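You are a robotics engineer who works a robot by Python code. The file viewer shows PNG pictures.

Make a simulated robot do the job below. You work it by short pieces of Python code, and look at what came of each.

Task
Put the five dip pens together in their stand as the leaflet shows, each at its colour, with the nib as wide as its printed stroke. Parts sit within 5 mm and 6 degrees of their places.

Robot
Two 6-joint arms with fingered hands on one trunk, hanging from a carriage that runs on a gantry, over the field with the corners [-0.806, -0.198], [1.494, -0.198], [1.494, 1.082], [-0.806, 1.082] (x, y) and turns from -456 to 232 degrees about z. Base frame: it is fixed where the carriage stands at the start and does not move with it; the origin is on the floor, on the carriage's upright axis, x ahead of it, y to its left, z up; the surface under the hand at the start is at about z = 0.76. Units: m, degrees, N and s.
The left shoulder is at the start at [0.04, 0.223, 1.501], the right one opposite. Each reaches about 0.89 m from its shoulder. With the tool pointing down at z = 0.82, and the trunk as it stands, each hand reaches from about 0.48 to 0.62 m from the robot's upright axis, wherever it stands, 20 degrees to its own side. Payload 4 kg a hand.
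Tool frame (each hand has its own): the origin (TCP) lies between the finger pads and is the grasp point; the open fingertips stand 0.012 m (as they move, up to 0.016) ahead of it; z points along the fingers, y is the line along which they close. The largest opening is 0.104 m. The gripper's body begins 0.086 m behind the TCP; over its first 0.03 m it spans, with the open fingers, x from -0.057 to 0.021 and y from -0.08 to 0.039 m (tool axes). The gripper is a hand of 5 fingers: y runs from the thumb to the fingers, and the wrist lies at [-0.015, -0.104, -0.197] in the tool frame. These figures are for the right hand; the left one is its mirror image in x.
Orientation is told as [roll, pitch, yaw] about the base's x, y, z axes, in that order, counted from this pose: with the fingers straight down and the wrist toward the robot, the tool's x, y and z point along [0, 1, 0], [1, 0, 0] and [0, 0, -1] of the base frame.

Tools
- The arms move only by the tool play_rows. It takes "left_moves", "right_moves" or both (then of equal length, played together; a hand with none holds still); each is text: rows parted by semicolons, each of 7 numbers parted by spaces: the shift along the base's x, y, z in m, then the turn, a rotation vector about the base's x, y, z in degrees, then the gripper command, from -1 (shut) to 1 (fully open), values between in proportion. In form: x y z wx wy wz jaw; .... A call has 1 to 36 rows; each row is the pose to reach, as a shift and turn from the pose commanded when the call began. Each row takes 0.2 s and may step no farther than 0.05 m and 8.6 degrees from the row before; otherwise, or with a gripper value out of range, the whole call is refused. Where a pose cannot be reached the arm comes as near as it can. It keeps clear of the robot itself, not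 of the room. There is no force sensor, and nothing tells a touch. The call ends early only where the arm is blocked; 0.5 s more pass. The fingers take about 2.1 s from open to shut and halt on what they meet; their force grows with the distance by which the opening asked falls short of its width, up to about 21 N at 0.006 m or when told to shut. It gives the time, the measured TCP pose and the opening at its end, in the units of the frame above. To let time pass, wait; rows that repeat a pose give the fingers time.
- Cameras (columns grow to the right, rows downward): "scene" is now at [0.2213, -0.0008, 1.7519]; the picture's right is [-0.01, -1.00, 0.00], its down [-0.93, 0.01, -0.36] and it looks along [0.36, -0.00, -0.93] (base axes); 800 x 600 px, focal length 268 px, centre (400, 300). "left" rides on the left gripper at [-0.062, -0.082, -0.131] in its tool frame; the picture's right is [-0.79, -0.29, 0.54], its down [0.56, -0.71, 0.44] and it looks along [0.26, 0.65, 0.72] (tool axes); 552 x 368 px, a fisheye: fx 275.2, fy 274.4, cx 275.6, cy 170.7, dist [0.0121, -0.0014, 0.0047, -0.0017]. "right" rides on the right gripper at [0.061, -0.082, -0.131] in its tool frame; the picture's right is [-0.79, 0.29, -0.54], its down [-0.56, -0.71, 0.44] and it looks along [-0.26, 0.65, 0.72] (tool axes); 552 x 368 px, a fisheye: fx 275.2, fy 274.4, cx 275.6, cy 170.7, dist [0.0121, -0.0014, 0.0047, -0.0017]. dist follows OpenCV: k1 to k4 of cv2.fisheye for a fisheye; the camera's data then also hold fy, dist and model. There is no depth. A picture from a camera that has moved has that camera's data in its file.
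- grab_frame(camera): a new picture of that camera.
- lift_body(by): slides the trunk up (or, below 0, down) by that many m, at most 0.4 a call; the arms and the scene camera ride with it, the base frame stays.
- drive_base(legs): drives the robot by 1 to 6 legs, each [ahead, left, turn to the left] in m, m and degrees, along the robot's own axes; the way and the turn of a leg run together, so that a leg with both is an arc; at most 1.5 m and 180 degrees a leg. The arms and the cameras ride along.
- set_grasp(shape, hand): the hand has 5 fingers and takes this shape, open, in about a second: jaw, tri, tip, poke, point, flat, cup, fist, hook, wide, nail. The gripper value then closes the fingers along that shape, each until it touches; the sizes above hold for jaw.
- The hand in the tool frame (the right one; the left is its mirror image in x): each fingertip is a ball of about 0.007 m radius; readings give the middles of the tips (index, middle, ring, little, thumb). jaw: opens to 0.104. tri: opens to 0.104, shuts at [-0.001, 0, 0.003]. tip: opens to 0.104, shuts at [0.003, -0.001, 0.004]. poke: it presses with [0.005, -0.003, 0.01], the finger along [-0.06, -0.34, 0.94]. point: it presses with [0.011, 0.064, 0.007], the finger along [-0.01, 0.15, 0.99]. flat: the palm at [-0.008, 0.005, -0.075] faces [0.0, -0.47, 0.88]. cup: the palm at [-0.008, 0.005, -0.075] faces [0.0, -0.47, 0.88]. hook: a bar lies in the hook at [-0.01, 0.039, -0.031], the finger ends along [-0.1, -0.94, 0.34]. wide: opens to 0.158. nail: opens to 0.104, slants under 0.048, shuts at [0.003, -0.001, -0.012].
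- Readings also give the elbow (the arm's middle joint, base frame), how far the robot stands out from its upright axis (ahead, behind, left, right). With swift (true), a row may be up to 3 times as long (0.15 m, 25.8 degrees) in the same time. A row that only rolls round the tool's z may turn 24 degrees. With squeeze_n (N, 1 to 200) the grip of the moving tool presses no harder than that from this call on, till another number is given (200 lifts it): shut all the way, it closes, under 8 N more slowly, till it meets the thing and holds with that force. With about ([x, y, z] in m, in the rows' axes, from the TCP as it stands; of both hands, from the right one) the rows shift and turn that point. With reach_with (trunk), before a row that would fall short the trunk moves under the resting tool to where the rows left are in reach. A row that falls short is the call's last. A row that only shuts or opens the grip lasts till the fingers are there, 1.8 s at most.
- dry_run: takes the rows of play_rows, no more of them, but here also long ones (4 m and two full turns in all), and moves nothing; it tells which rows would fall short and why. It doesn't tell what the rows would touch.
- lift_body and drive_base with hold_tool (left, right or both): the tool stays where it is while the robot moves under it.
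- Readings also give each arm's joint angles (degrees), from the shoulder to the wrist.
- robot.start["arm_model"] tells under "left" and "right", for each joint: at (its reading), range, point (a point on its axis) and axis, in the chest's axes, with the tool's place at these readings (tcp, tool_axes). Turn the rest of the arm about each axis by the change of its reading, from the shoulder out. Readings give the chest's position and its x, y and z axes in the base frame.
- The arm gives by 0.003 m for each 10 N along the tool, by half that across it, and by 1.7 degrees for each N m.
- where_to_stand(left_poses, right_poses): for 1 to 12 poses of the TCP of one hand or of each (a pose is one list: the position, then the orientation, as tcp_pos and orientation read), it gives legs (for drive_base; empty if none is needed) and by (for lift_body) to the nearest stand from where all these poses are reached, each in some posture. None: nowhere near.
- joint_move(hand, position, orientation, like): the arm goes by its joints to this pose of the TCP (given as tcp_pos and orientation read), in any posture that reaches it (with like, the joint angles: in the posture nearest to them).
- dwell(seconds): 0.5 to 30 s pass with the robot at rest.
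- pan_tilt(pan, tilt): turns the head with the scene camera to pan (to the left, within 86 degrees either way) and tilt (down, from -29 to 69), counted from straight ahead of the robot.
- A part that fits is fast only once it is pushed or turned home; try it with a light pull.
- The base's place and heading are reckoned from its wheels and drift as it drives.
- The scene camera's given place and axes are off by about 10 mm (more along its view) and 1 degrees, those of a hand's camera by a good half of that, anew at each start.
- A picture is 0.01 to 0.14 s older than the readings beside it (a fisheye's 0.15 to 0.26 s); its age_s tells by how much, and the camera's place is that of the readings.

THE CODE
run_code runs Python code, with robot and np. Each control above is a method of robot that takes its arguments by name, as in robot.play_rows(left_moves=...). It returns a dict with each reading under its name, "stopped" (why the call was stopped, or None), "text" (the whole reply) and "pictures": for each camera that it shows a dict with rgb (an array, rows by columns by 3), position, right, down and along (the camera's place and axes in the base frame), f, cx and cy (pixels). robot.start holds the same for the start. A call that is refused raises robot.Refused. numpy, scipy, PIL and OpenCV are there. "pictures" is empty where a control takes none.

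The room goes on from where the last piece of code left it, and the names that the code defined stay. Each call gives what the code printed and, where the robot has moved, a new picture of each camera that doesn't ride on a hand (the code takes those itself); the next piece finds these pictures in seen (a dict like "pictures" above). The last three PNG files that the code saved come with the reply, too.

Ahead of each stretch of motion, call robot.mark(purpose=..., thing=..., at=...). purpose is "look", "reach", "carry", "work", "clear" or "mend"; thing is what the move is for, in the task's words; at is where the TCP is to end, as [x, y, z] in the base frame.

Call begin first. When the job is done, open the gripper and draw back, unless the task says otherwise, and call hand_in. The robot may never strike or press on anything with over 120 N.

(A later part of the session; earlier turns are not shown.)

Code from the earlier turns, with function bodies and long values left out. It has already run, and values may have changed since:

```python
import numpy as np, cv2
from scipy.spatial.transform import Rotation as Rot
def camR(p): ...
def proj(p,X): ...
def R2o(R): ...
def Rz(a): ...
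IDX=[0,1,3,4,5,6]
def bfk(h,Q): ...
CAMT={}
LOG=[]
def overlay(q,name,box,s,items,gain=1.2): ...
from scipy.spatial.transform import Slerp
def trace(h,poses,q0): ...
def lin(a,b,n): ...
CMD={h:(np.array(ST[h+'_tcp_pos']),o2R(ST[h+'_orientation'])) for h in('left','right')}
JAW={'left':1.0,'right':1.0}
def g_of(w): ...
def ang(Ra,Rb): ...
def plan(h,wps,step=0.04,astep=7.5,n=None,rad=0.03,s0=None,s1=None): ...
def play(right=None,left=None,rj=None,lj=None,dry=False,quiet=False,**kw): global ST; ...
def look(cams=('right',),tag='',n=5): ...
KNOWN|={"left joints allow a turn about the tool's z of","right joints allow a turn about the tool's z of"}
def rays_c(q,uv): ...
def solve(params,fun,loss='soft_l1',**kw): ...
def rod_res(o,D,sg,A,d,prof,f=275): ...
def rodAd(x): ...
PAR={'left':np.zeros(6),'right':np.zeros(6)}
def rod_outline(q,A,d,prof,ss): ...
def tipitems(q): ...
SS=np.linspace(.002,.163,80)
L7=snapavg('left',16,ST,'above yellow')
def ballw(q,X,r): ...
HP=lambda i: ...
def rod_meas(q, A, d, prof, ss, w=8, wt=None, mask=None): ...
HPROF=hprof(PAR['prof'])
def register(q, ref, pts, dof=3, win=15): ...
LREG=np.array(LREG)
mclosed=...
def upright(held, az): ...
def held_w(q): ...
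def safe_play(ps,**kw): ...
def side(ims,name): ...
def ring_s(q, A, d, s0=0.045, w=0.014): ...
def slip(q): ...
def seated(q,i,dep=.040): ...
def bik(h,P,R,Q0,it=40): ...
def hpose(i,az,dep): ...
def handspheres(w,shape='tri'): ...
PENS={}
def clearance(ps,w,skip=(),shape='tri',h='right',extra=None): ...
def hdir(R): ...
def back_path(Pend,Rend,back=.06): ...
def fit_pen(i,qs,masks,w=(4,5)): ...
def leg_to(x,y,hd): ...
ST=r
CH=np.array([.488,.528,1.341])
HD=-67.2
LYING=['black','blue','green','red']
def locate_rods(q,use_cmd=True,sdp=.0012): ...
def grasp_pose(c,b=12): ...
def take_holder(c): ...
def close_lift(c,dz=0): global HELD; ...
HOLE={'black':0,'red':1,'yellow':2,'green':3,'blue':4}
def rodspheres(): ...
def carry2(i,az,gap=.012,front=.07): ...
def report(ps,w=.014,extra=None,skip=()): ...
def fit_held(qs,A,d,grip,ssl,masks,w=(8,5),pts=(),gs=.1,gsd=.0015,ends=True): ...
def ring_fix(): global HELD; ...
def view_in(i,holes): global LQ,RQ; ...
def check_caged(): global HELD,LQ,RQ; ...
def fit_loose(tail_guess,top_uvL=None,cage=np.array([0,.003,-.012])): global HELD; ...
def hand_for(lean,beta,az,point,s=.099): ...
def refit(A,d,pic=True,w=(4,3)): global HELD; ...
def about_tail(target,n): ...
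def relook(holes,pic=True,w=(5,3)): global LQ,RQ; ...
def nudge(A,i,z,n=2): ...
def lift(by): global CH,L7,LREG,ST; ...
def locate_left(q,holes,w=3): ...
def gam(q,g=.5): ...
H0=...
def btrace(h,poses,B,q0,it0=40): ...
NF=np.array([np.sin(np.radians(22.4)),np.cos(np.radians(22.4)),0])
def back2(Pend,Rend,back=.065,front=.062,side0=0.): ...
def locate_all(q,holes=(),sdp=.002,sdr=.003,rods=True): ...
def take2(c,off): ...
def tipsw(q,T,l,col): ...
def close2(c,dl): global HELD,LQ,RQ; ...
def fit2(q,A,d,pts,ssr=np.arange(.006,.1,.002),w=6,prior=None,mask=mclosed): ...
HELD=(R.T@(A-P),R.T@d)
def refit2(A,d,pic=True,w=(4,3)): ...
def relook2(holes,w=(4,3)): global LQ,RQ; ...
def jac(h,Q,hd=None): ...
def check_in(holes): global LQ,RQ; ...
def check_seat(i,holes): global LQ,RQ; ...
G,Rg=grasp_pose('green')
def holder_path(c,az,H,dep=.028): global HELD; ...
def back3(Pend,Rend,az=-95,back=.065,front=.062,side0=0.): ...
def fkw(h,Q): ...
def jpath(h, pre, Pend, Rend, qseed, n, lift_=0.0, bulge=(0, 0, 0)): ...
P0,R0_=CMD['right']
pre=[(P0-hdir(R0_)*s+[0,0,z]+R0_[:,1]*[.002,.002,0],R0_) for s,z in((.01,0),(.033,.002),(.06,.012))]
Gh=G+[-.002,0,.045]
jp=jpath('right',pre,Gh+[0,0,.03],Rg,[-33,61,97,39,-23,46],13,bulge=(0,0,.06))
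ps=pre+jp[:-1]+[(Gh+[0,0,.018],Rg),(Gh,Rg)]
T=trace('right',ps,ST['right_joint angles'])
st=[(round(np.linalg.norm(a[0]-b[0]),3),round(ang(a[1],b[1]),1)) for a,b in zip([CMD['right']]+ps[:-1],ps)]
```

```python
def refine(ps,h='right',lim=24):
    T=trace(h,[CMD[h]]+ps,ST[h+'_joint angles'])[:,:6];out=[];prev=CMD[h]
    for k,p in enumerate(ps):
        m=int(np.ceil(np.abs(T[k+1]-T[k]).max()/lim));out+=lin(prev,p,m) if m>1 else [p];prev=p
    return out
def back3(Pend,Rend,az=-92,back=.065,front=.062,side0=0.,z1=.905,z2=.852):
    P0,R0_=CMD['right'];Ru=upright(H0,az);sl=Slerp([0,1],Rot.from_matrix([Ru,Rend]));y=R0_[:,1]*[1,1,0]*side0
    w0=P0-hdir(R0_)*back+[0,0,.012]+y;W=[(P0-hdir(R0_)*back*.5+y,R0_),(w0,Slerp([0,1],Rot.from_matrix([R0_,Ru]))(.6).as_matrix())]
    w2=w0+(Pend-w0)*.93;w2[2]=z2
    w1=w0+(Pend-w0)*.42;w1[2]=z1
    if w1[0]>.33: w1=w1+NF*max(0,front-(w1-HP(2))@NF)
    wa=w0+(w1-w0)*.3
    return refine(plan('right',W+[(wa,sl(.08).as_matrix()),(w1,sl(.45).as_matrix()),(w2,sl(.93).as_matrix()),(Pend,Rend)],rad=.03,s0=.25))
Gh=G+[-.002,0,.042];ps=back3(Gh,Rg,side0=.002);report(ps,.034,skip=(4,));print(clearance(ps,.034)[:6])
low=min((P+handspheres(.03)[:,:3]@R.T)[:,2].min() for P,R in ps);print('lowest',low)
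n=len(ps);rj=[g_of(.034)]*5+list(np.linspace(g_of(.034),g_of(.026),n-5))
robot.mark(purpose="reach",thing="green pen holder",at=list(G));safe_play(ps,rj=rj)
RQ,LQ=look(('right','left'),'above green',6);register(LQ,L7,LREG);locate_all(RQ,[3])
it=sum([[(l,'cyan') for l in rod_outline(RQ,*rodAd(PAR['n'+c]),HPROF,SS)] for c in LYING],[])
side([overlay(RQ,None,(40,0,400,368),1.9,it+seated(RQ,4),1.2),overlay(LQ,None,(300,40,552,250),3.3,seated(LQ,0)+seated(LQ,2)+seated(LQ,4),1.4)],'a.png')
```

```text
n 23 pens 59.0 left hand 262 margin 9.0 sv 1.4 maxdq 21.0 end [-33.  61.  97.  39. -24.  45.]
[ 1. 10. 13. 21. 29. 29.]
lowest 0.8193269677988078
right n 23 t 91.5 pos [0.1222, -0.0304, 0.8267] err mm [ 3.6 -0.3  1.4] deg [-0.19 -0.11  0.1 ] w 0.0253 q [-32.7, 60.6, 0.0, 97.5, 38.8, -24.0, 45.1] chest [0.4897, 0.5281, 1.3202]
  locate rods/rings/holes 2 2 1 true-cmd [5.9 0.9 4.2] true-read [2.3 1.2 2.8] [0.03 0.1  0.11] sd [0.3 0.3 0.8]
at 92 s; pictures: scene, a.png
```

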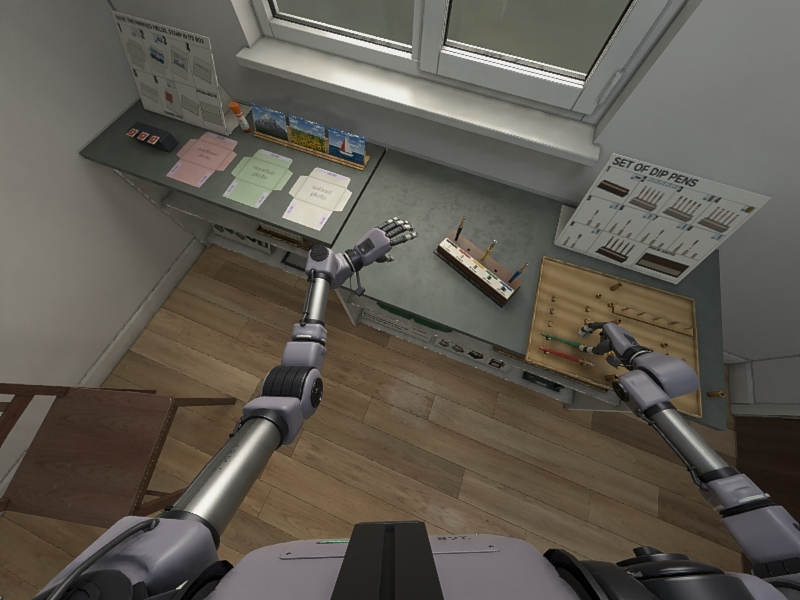

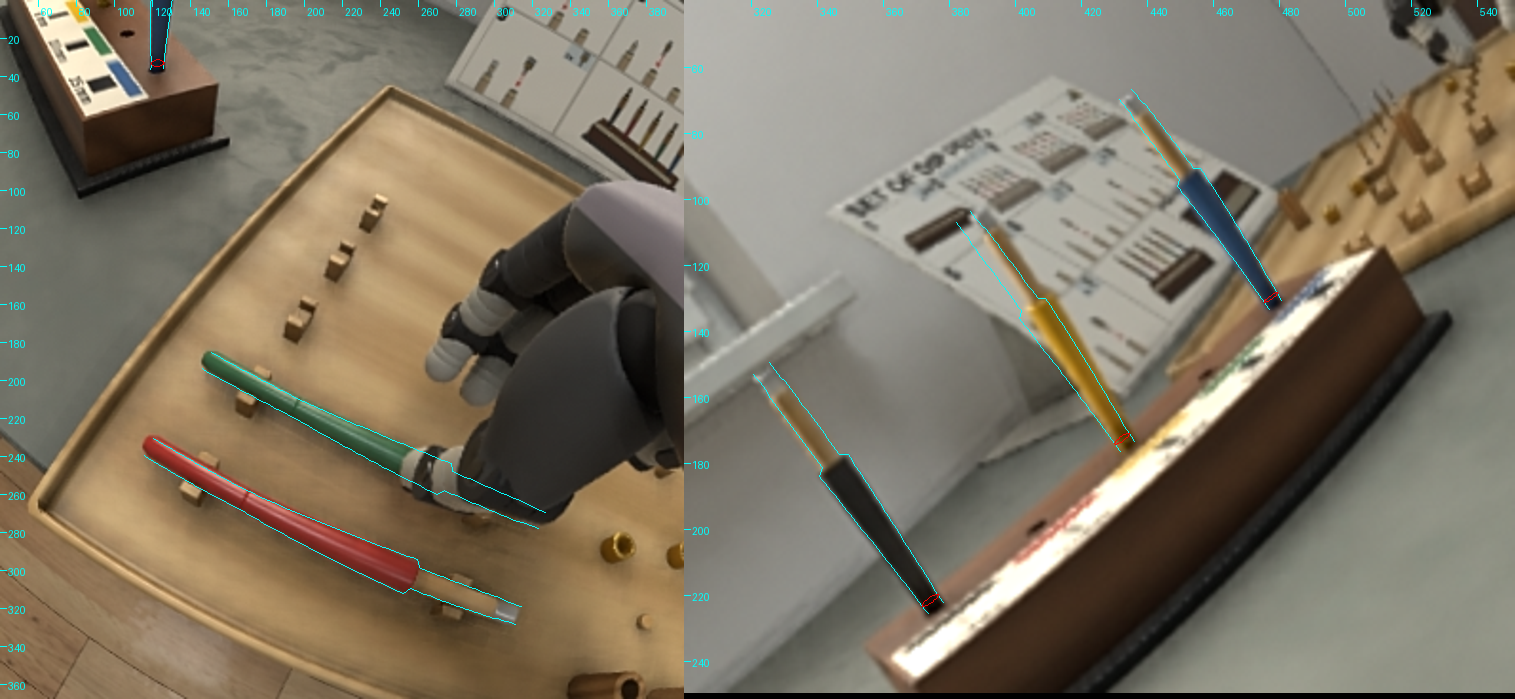

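```python
q,l,err=take2('green',np.array([.003,0,.0015]))
register(l,L7,LREG);G_,Rg_=grasp_pose('green');A_,d_=rodAd(PAR['ngreen'])
it=[(x,'cyan') for x in rod_outline(l,A_,d_,HPROF,SS)]+[(ballw(l,A_+.004*d_,.004),'cyan')]+tipsw(q,(G_,Rg_),l,'lime')
overlay(l,'b.png',(512,50,552,90),17,it,1.7)
side([overlay(LOG[i],None,(230,160,330,270),4.5,tipitems(LOG[i]),1.4) for i in(54,[x['id'] for x in LOG if x['tag']=='at blue' and x['cam']=='right'][0],q['id'])],'c.png')
```

```text
right n 5 t 92.8 pos [0.1212, -0.0301, 0.7841] err mm [ 3.6 -0.   2.3] deg [-0.21  0.19  0.1 ] w 0.0253 q [-24.5, 50.7, 0.0, 90.6, 44.0, -27.4, 28.8] chest [0.4898, 0.528, 1.3202]
  locate rods/rings/holes 2 2 0 true-cmd [3.8 2.5 6.6] true-read [0.2 2.5 4.4] [-0.03 -0.06 -0.13] sd [0.2 0.3 0.6]
  at grasp, err mm [0.8 2.5 5.1] [[0.0065, 0.0203, 0.004], [-0.0107, 0.0199, 0.0044], [-0.0256, -0.0074, -0.0564], [-0.0418, -0.0099, -0.0622], [-0.0002, -0.0206, 0.0035]]
at 93 s; pictures: scene, a.png, b.png, c.png
```

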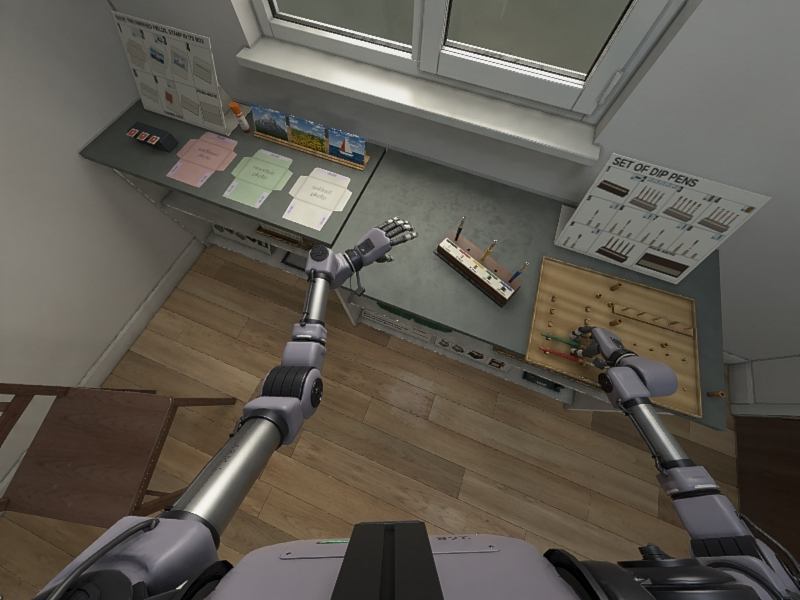

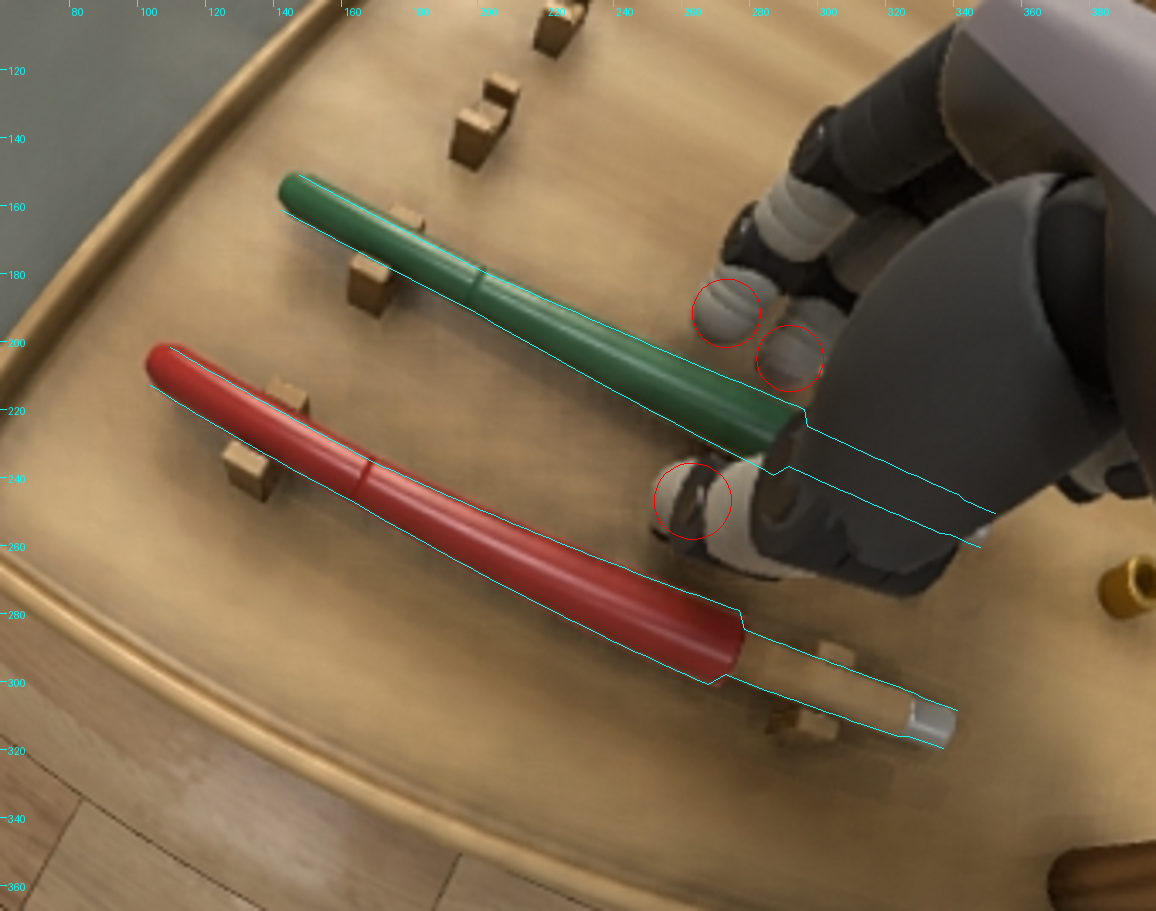

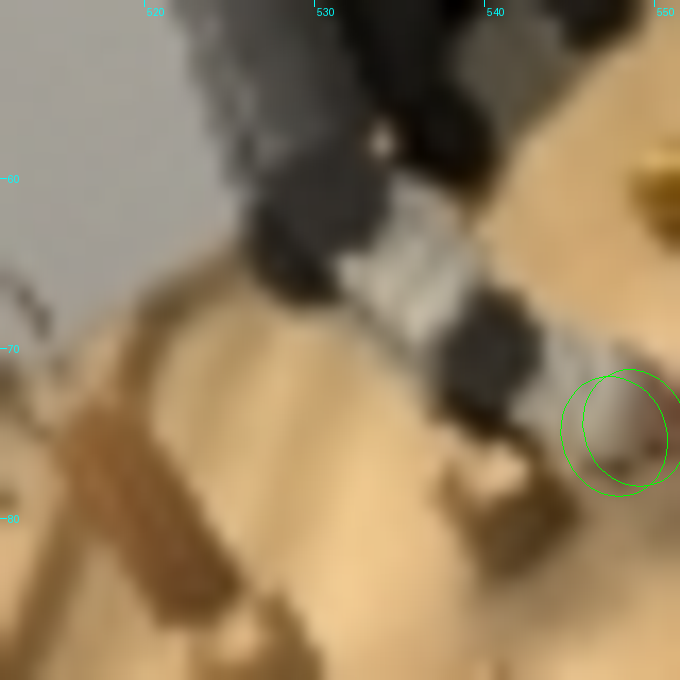

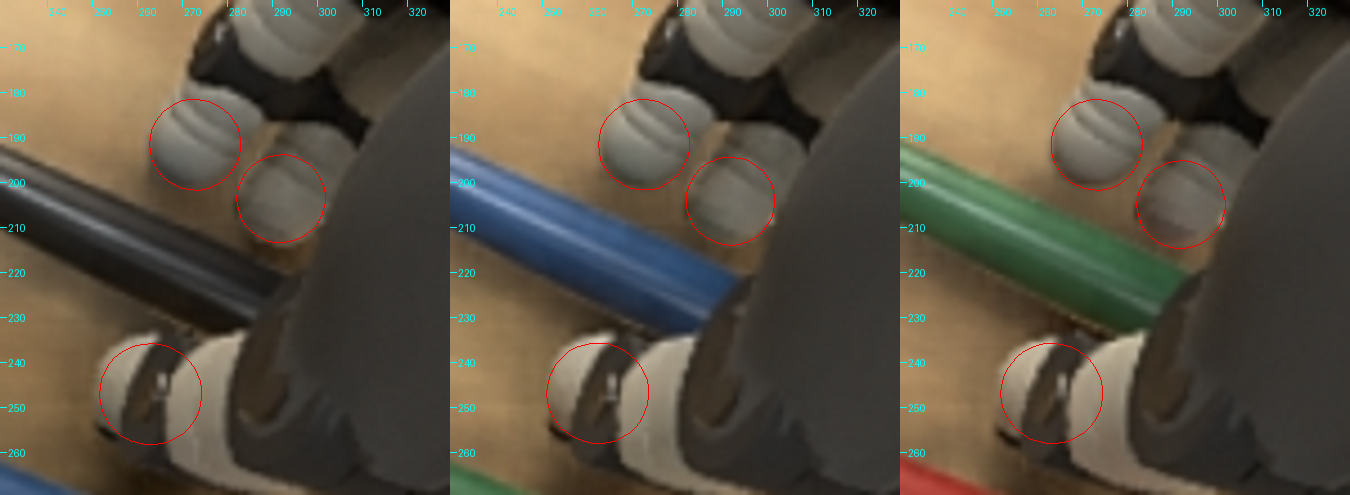

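```python
P0,Rg=CMD['right'];P0=P0+[0,-.0003,-.0015]
play([(P0,Rg)]*2,rj=[JAW['right'],-1],squeeze_n=8)
q,l=look(('right','left'),'closed green',5);locate_all(q,[3]);print((np.array(ST['right_fingertips'])[[0,1,4]]*1000).round(1).tolist(),'true-G',((q['T'][0]-grasp_pose('green')[0])*1000).round(1))
side([overlay(x,None,(220,150,330,270),5.5,tipitems(x),1.4) for x in(LOG[29],q)],'c.png')
```

```text
right n 2 t 94.5 pos [0.1205, -0.0287, 0.7828] err mm [2.9 1.7 2.5] deg [-0.21  0.19  0.1 ] w 0.0086 q [-24.2, 50.3, 0.0, 90.3, 44.0, -27.4, 28.2] chest [0.4897, 0.5281, 1.3202]
  locate rods/rings/holes 2 2 0 true-cmd [4.7 2.1 2.1] true-read [ 1.8  0.4 -0.4] [-0.01 -0.12 -0.25] sd [0.2 0.3 0.6]
[[7.4, 11.8, 4.5], [-10.6, 11.1, 3.7], [-0.6, -11.8, 3.7]] true-G [ 1.7  1.8 -0.9]
at 94 s; pictures: scene, c.png
```

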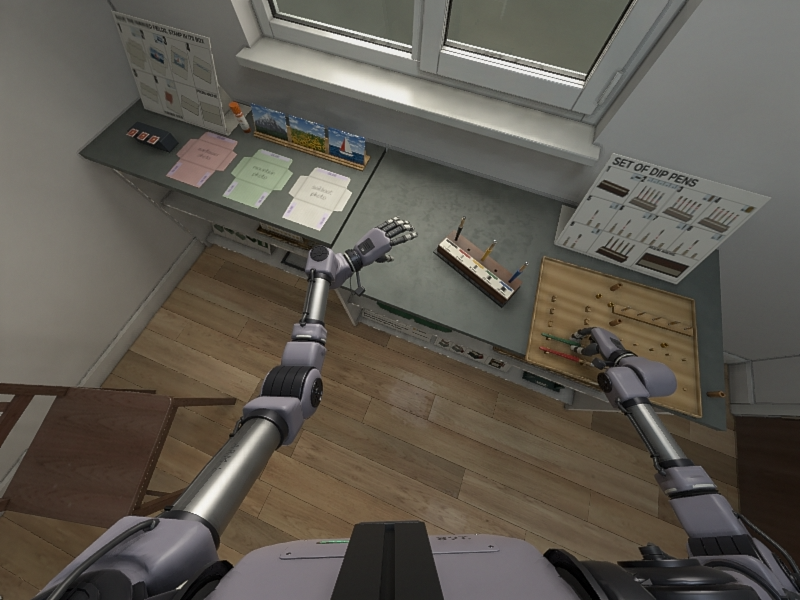

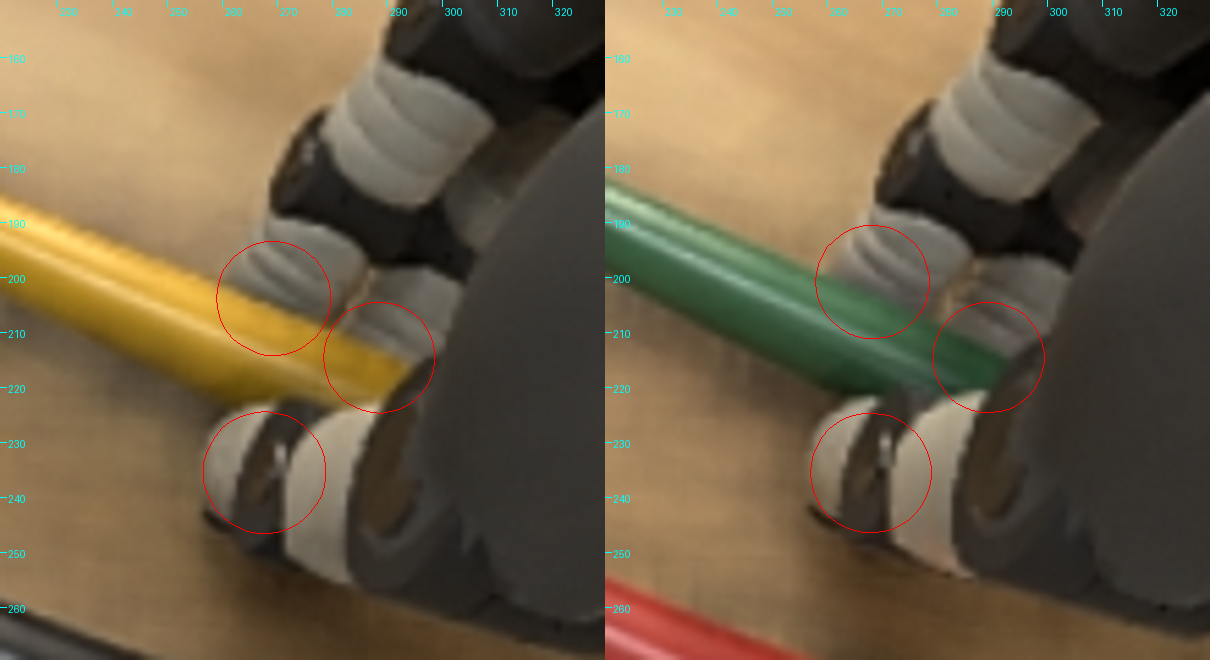

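```python
def lift_held(c,holes):
    global HELD,RQ,LQ
    P0,Rg=CMD['right'];LYING.remove(c);robot.mark(purpose="carry",thing=c+" pen holder",at=list(HP(HOLE[c])+[0,0,.075]))
    play([(P0+[0,0,z],Rg) for z in(.008,.022,.04)],quiet=True)
    q,l=look(('right','left'),'lifted '+c,6);RQ,LQ=q,l
    locate_all(q,holes,rods=len(LYING)>0);register(l,L7,LREG);P,R=q['T']
    HELD=(H0[0].copy(),H0[1].copy());A,d=held_w(q)
    for it_ in range(2):
        e=rod_meas(q,A,d,HPROF,np.arange(.006,.088,.002),w=8 if it_==0 else 3,wt=14 if it_==0 else 3,mask=mclosed);s_,v=ring_s(q,A,d,w=.009);uvr=proj(q,A+s_*d)[0]
        def mod(x):
            dd=H0[1]+[0,x[0],x[1]];dd/=np.linalg.norm(dd);return P+R@(np.array([0,x[2],.0025+x[3]])-(.1+x[4])*dd),R@dd
        def f(P_):
            A,d=mod(P_['x']);return np.r_[rod_res(q['position'],rays_c(q,e[:,:2])@camR(q).T,e[:,2],A,d,HPROF)/1.0,(proj(q,A+.0448*d)[0]-uvr)/.5,P_['x']/[.01,.08,.001,.0015,.002]]
        x=solve({'x':np.zeros(5)},f)[0]['x'];A,d=mod(x)
    HELD=(R.T@(A-P),R.T@d)
    print('width',ST['right_gripper_width'],'edges',len(e),x.round(4),'held',HELD,'beta',np.degrees(np.arctan2(-HELD[1][2],-HELD[1][0])).round(1),(np.array(ST['right_fingertips'])[[0,1,4]]*1000).round(1).tolist())
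    side([overlay(q,None,(100,120,380,330),3,[(l_,'cyan') for l_ in rod_outline(q,A,d,HPROF,SS)],1.4),overlay(l,None,(490,20,552,95),8,[(l_,'cyan') for l_ in rod_outline(l,A,d,HPROF,SS)],1.5)],'a.png')
lift_held('green',[3])
for az in(-92,-96,-100,-104):
    ps=carry2(3,az,gap=.010);Pe,Re=ps[-1];print(az,R2o(Re).round(0),clearance(ps,.009,extra=rodspheres()),clearance([(Pe-[0,0,.035],Re)],.026),end=' ');report(ps+[(Pe-[0,0,.035],Re)],.009,extra=rodspheres())
```

```text
locate rods/rings/holes 1 1 0 true-cmd [3.6 1.  0.4] true-read [1.  2.1 0.5] [ 0.01 -0.04 -0.15] sd [0.4 0.5 1.9]
width 0.0079 edges 65 [ 0.0041  0.0221  0.0002 -0.001  -0.0023] held (array([ 0.0956, -0.0002,  0.0214]), array([-0.9789,  0.0043, -0.2038])) beta 11.8 [[7.4, 11.8, 4.5], [-10.6, 11.1, 3.7], [-0.6, -11.8, 3.7]]
-92 [-78.  -0.  -2.] [174. 163. 152. 145. 139. 133. 118. 104.  92.  78.  61.  49.  43.  40.  40.  42.  27.  20.  15.] [7.] n 20 pens 14.0 left hand 209 margin 29.0 sv 3.1 maxdq 16.0 end [   2.   14.   91.   58.  -18. -128.]
-96 [-78.  -0.  -6.] [173. 162. 151. 144. 137. 131. 116. 102.  89.  76.  58.  46.  42.  41.  42.  45.  29.  22.  16.] [8.] n 20 pens 14.0 left hand 205 margin 24.0 sv 3.1 maxdq 16.0 end [   2.   10.   91.   46.  -15. -118.]
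-100 [-78.  -0. -10.] [173. 161. 150. 142. 135. 128. 113.  99.  87.  73.  56.  44.  41.  41.  44.  48.  31.  21.  14.] [6.] n 20 pens 13.0 left hand 200 margin 18.0 sv 3.0 maxdq 15.0 end [   2.    7.   89.   31.  -12. -107.]
-104 [-78.  -0. -14.] [172. 160. 148. 139. 131. 121. 105.  91.  77.  60.  45.  40.  40.  45.  52.  34.  19.  13.] [4.] n 19 pens 11.0 left hand 196 margin 12.0 sv 2.1 maxdq 15.0 end [  3.   4.  85.  11.  -8. -90.]
at 96 s; pictures: scene, a.png
```

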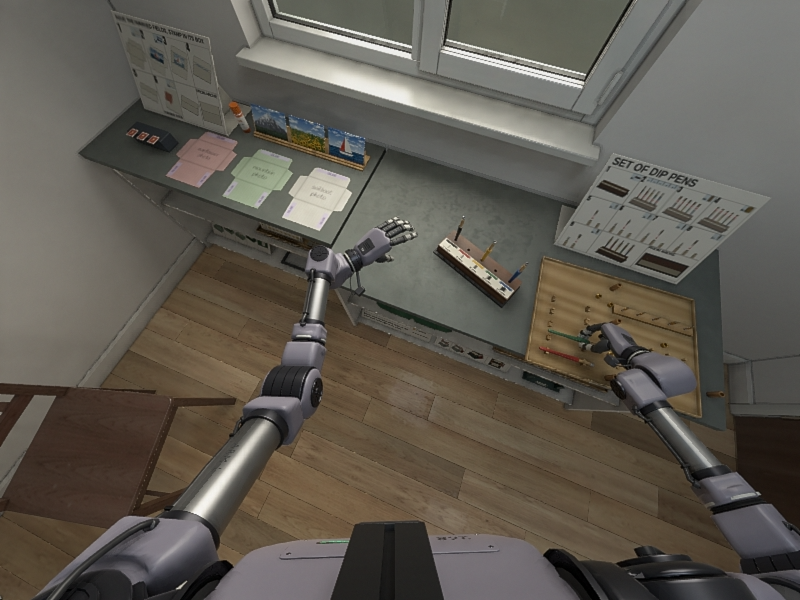

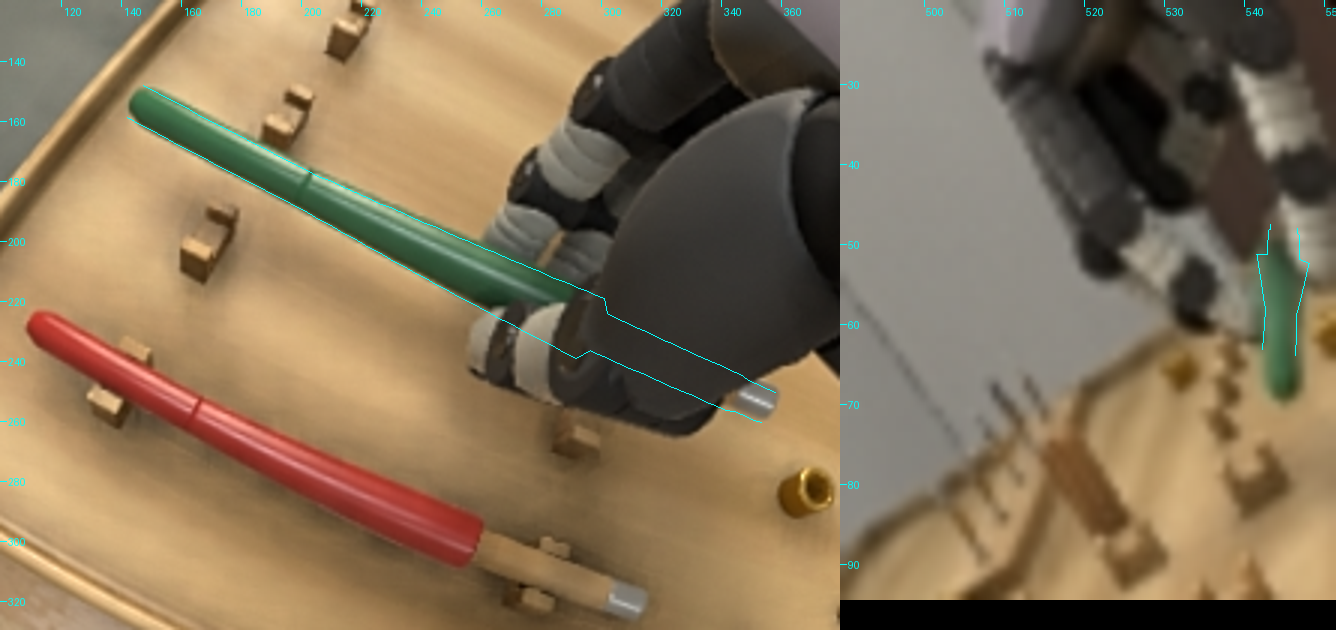

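```python
P,R=RQ['T'];A,d=fit2(RQ,*held_w(RQ),[(LQ,.004,np.array([544.7,67.3]),.7),(LQ,.112,np.array([544.6,53]),.7)],ssr=np.arange(.006,.088,.002),w=3)
H_=(R.T@(A-P),R.T@d);print(H_)
HELD=((HELD[0]+H_[0])/2,(HELD[1]+H_[1])/np.linalg.norm(HELD[1]+H_[1]))
ps=carry2(3,-94,gap=.009);ps=[(P_+np.array([-.001,-.002,-.001])*min(1,k/8),R_) for k,(P_,R_) in enumerate(ps)];report(ps,.009,extra=rodspheres())
robot.mark(purpose="carry",thing="green pen holder",at=list(ps[-1][0]));safe_play(ps);TH=3
A,d=relook2([3,1],w=(7,4))
```

```text
(array([0.0949, 0.0027, 0.0262]), array([-0.9721, -0.0141, -0.2339]))
n 19 pens 14.0 left hand 209 margin 28.0 sv 3.5 maxdq 16.0 end [   2.   12.   96.   40.  -21. -110.]
right n 19 t 99.9 pos [0.4124, -0.1702, 0.9136] err mm [ 3.5 -1.3  0.9] deg [-0.15 -0.07  0.04] w 0.0091 q [2.1, 11.9, 0.0, 96.4, 39.8, -20.8, -110.5] chest [0.4897, 0.5282, 1.3202]
  locate rods/rings/holes 0 0 2 true-cmd [ 1.7 -1.9  0.7] true-read [-1.8 -0.6 -0.2] [ 0.    0.04 -0.02] sd [0.7 1.  0.5]
  tail-hole [-0.6 -3.8  9.1] lean [1.  0.5] at fingers s 0.097 [0.  0.5 0.9] beta 13.1 side 0.7 fit 0.7 ring -0.41
at 100 s; pictures: scene, a.png
```

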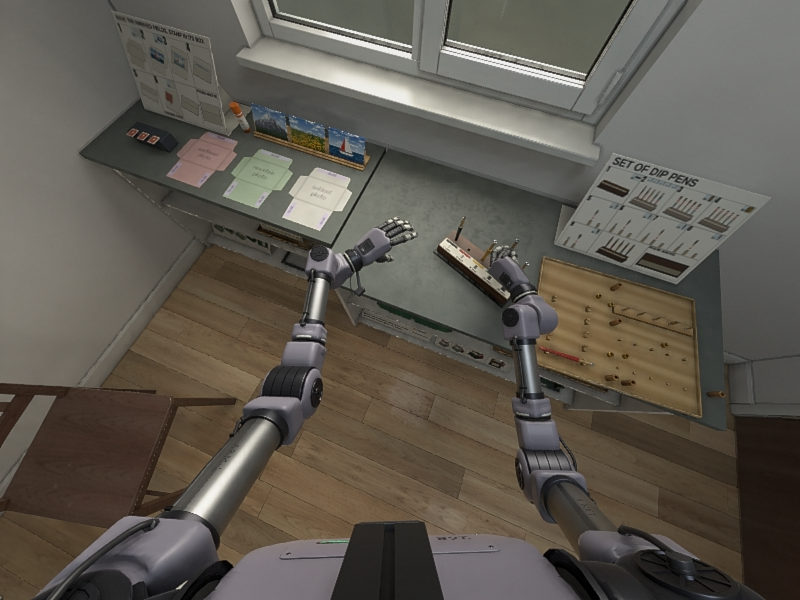

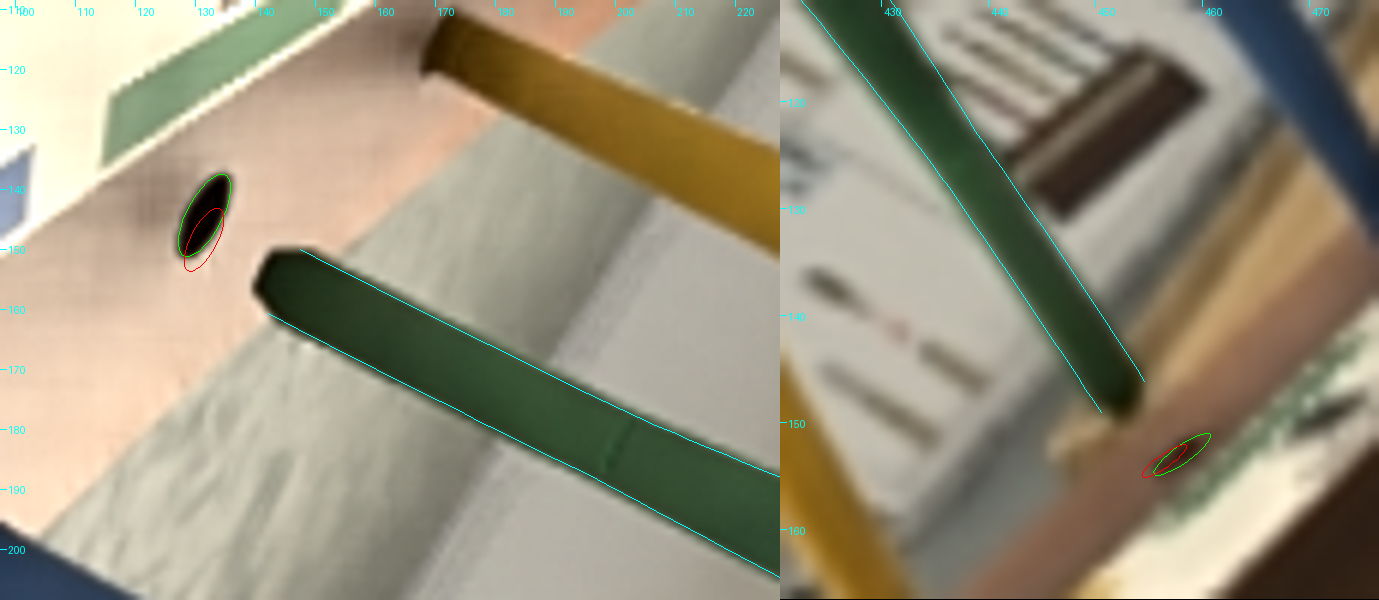

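```python
safe_play(nudge(A,3,.002,n=2))
A,d=relook2([3,1])
```

```text
right n 2 t 100.6 pos [0.4137, -0.1644, 0.9078] err mm [4.2 0.7 2.2] deg [-0.05 -0.08  0.04] w 0.009 q [1.4, 11.5, 0.0, 96.2, 40.8, -20.1, -111.9] chest [0.4897, 0.5281, 1.3202]
  locate rods/rings/holes 0 0 2 true-cmd [ 1.7 -1.1  3. ] true-read [-2.6 -1.8  0.8] [-0.01  0.03 -0.01] sd [0.7 1.1 0.5]
  tail-hole [0.5 2.  4.3] lean [0.6 0.1] at fingers s 0.097 [0.  0.3 0.4] beta 12.7 side 0.3 fit 0.67 ring -0.57
at 101 s; pictures: scene, a.png
```

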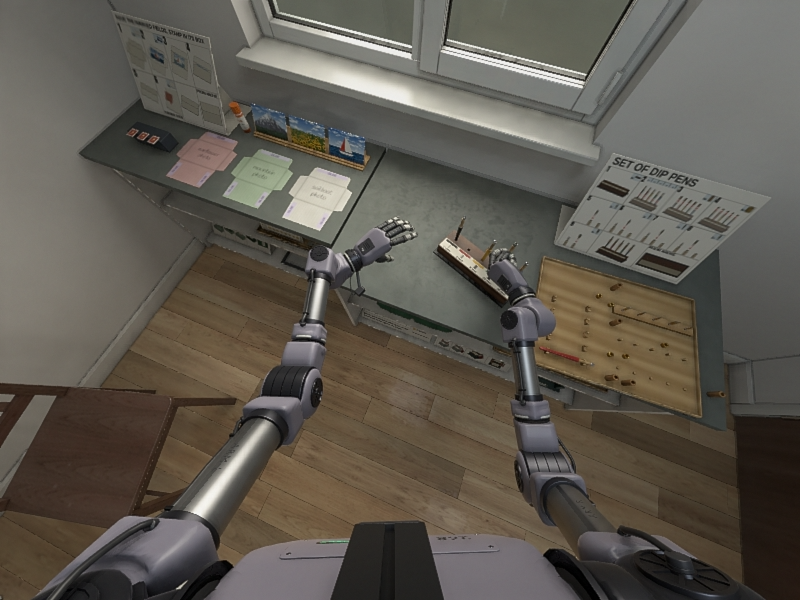

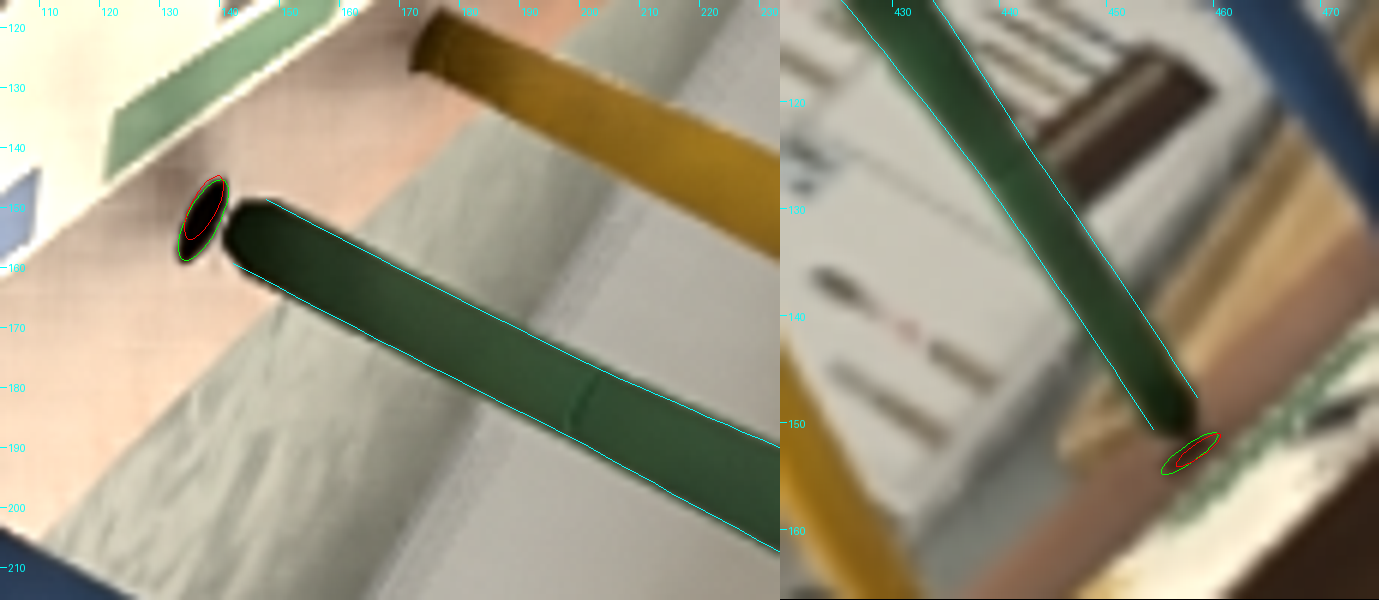

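```python
P0,Rc=CMD['right'];safe_play([(P0+[-.0004,-.0016,-.004],Rc)])
A,d=relook2([3,1])
```

```text
right n 1 t 101.3 pos [0.4126, -0.1664, 0.9025] err mm [3.5 0.3 0.9] deg [-0.06 -0.18  0.04] w 0.009 q [1.6, 11.8, 0.0, 95.3, 42.4, -19.5, -113.3] chest [0.4896, 0.5281, 1.3202]
  locate rods/rings/holes 0 0 1 true-cmd [ 0.6 -0.2  0.2] true-read [-2.9 -0.5 -0.6] [-0.    0.01 -0.01] sd [1.1 1.2 0.6]
  tail-hole [-0.4  0.4 -2.7] lean [0.4 0. ] at fingers s 0.097 [0.  0.7 1.3] beta 12.7 side 0.3 fit 0.71 ring -0.57
at 101 s; pictures: scene, a.png
```

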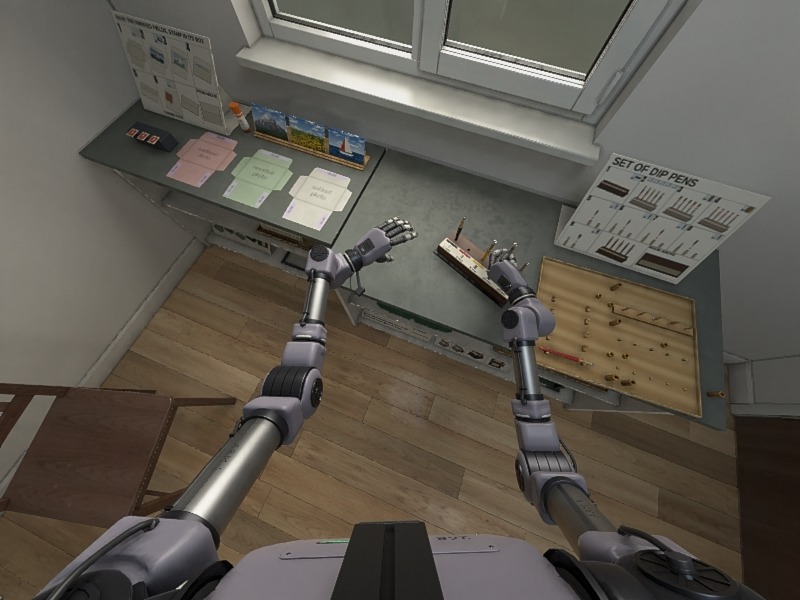

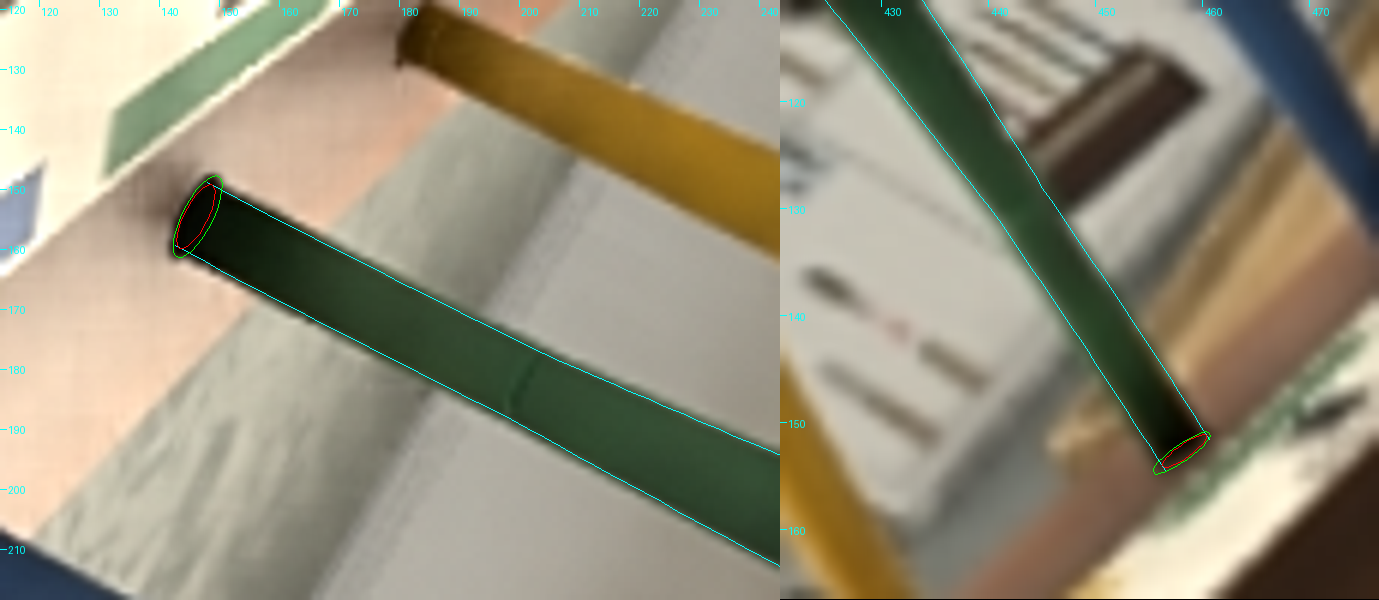

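```python
P0,Rc=CMD['right'];P1=P0+[0,-.0003,-.032]
safe_play([(P0+(P1-P0)*t,Rc) for t in(.12,.35,.7,1)])
robot.mark(purpose="clear",thing="green pen holder",at=list(P1))
play([(P1,Rc)],rj=g_of(.022))
check_seat(3,[1])
```

```text
right n 4 t 102.5 pos [0.4107, -0.1678, 0.8684] err mm [ 1.6 -0.8 -1.2] deg [-0.15 -0.07  0.04] w 0.009 q [2.3, 12.1, 0.0, 90.0, 53.6, -16.5, -124.8] chest [0.4896, 0.5281, 1.3202]
right n 1 t 103.9 pos [0.4105, -0.1677, 0.869] err mm [ 1.4 -0.7 -0.6] deg [-0.05 -0.08  0.04] w 0.0221 q [2.5, 12.0, 0.0, 89.8, 53.6, -16.5, -124.8] chest [0.4897, 0.5281, 1.3202]
  locate rods/rings/holes 0 0 0 true-cmd [ 0.4 -0.  -0.2] true-read [-1.   0.7  0.5] [0. 0. 0.] sd [1.5 1.5 1.5]
ring over rim mm 2.599999999999987
at 104 s; pictures: scene, a.png
```

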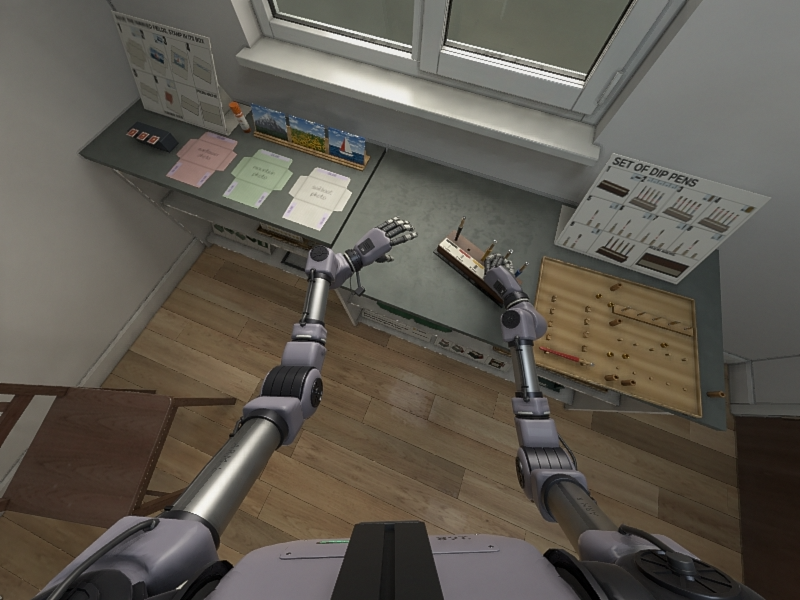

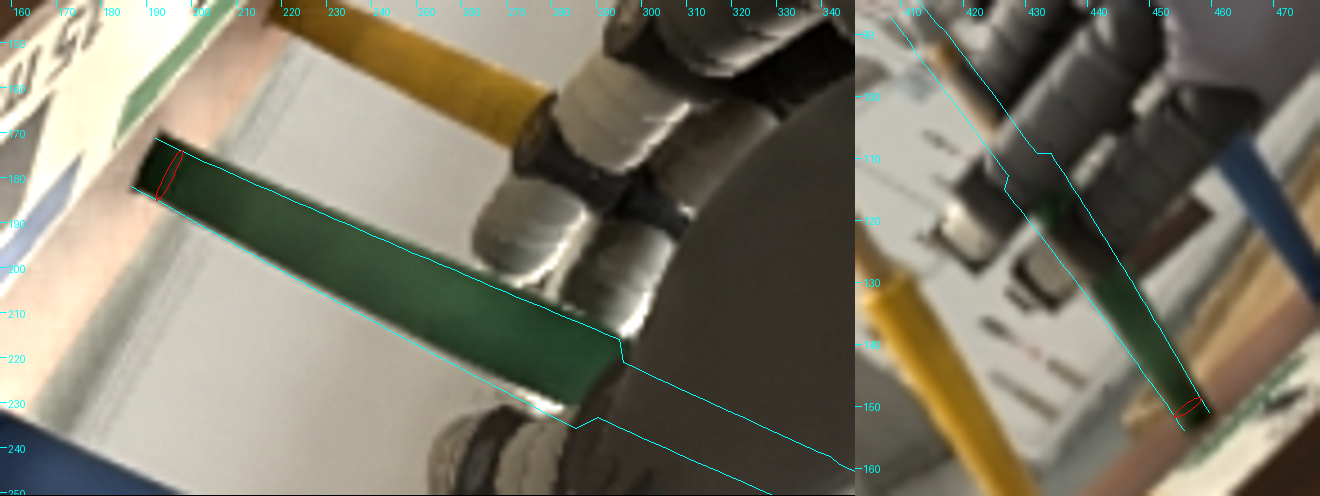

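```python
PENS[3]=PENS[2]
G,Rg=grasp_pose('red');Gh=G+[-.002,0,.036]
B=np.array([[.488,.528,z,-67.2] for z in(1.321,1.335,1.35,1.365,1.38)])
ps=back3(Gh,Rg,az=-94,back=.06,z2=.845);print(clearance(ps,.024));report(ps,.024,skip=(3,))
M,SV,QS=btrace('right',[CMD['right']]+ps+[(G,Rg)],B,np.array(ST['right_joint angles'])[IDX]);print('back',M.min(0).round(0),SV.min(0).round(1),np.abs(np.diff(QS,axis=0)).max((0,2)).round(0),QS[-2].round(0))
for az in(-86,-90,-94):
    pp=holder_path('red',az,H0,.034);M,SV,QS=btrace('right',pp,B,[-40,60,90,45,-20,40]);print(az,M.min(0).round(0),SV.min(0).round(1),np.abs(np.diff(QS[:-1],axis=0)).max((0,2)).round(0),clearance(pp[-4:],.009),clearance(pp[-1:],.022),QS[-1][[0,2]].round(0))
```

```text
[  4.  18.  31.  38.  40.  41.  43.  48.  57.  69.  84. 103. 124. 145. 166. 187. 209. 230. 244. 251.]
n 20 pens 12.0 left hand 212 margin 18.0 sv 1.4 maxdq 19.0 end [-46.  64.  99.  17. -15.  71.]
back [18. 23. 27. 25. 14.] [1.4 2.7 2.4 2.1 1.8] [26. 20. 21. 22. 23.] [[-46.  64.  99.  17. -15.  71.]
 [-41.  60.  98.  25. -17.  58.]
 [-38.  56.  97.  31. -19.  48.]
 [-35.  52.  95.  34. -21.  41.]
 [-32.  49.  92.  37. -22.  34.]]
-86 [17. 17. 18. 11.  1.] [1.4 2.8 3.  2.7 2.4] [36. 26. 21. 19. 17.] [24. 16. 11.  9.] [5.] [[  16.    6.   76.   62.  -24. -141.]
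 [  18.    7.   70.   75.  -22. -153.]]
-90 [11. 12. 12. 13.  5.] [1.4 2.9 2.7 2.3 2. ] [36. 26. 21. 19. 18.] [27. 19. 14. 13.] [8.] [[  16.    3.   76.   54.  -20. -134.]
 [  17.    4.   70.   67.  -18. -147.]]
-94 [6. 6. 7. 8. 8.] [1.5 2.8 2.4 2.  1.6] [36. 26. 21. 19. 18.] [29. 22. 17. 15.] [11.] [[  16.    0.   75.   43.  -16. -126.]
 [  17.    1.   70.   58.  -14. -140.]]
at 104 s; pictures: none, as the robot has not moved
```

```python
def lift_hold(by,hold):
    global ST,CH
    r=robot.lift_body(by=by,hold_tool=hold);ST=r;print(r['stopped'],r['chest position'],[l for l in r['text'].split('\n') if l.split(':')[0] not in KNOWN])
    for h in CMD:
        if hold not in(h,'both'): CMD[h]=(CMD[h][0]+[0,0,by],CMD[h][1])
        print(h,((np.array(r[h+'_tcp_pos'])-CMD[h][0])*1000).round(1))
    CH=CH+[0,0,by]
P0,R0_=CMD['right'];pre=[(P0-hdir(R0_)*s+[0,0,z],R0_) for s,z in((.008,0),(.03,.001),(.055,.005),(.068,.008))];print(clearance(pre,.024))
robot.mark(purpose="clear",thing="green pen holder",at=list(pre[-1][0]));safe_play(pre,rj=g_of(.024),quiet=True)
robot.mark(purpose="reach",thing="red pen holder",at=list(G));lift_hold(.018,'left')
P0,R0_=CMD['right'];sl=Slerp([0,1],Rot.from_matrix([R0_,Rg]));w1=P0+(Gh-P0)*.4;w1[2]=.9;w2=P0+(Gh-P0)*.93;w2[2]=.845
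ps=refine(plan('right',[(w1,sl(.42).as_matrix()),(w2,sl(.93).as_matrix()),(Gh,Rg)],rad=.03));report(ps,.026);print(clearance(ps,.026))
assert clearance(ps,.026).min()>20
safe_play(ps,rj=g_of(.026))
RQ,LQ=look(('right','left'),'above red',6);print(register(LQ,L7,LREG)[1]);locate_all(RQ,[])
it=sum([[(l,'cyan') for l in rod_outline(RQ,*rodAd(PAR['n'+c]),HPROF,SS)] for c in LYING],[])
side([overlay(RQ,None,(40,0,400,368),1.9,it+seated(RQ,4),1.2),overlay(LQ,None,(300,40,552,250),3.3,sum([seated(LQ,i) for i in PENS],[]),1.4)],'a.png')
```

```text
[ 4. 17. 30. 41.]
None [0.4905, 0.5273, 1.3389] []
left [ 0.2 -0.6 -2.1]
right [ 0.8 -0.7 -0. ]
n 18 pens 39.0 left hand 212 margin 24.0 sv 3.0 maxdq 17.0 end [-40.  58.  98.  27. -18.  55.]
[ 39.  40.  47.  45.  47.  50.  59.  73.  87. 105. 126. 146. 166. 187. 209. 230. 243. 250.]
right n 18 t 110.1 pos [0.1154, 0.0159, 0.8212] err mm [-1.1  1.   1.8] deg [-0.18 -0.41 -0.  ] w 0.0252 q [-40.6, 58.9, 0.0, 97.8, 27.1, -17.2, 55.0] chest [0.4906, 0.5273, 1.3388]
[-0.0015 -0.0008 -0.0005  0.0085  0.0025  0.0017]
  locate rods/rings/holes 1 1 0 true-cmd [ 4.5 -1.6  2.5] true-read [ 5.6 -2.6  0.7] [-0.01  0.03  0.11] sd [0.5 0.9 2. ]
at 110 s; pictures: scene, a.png
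```

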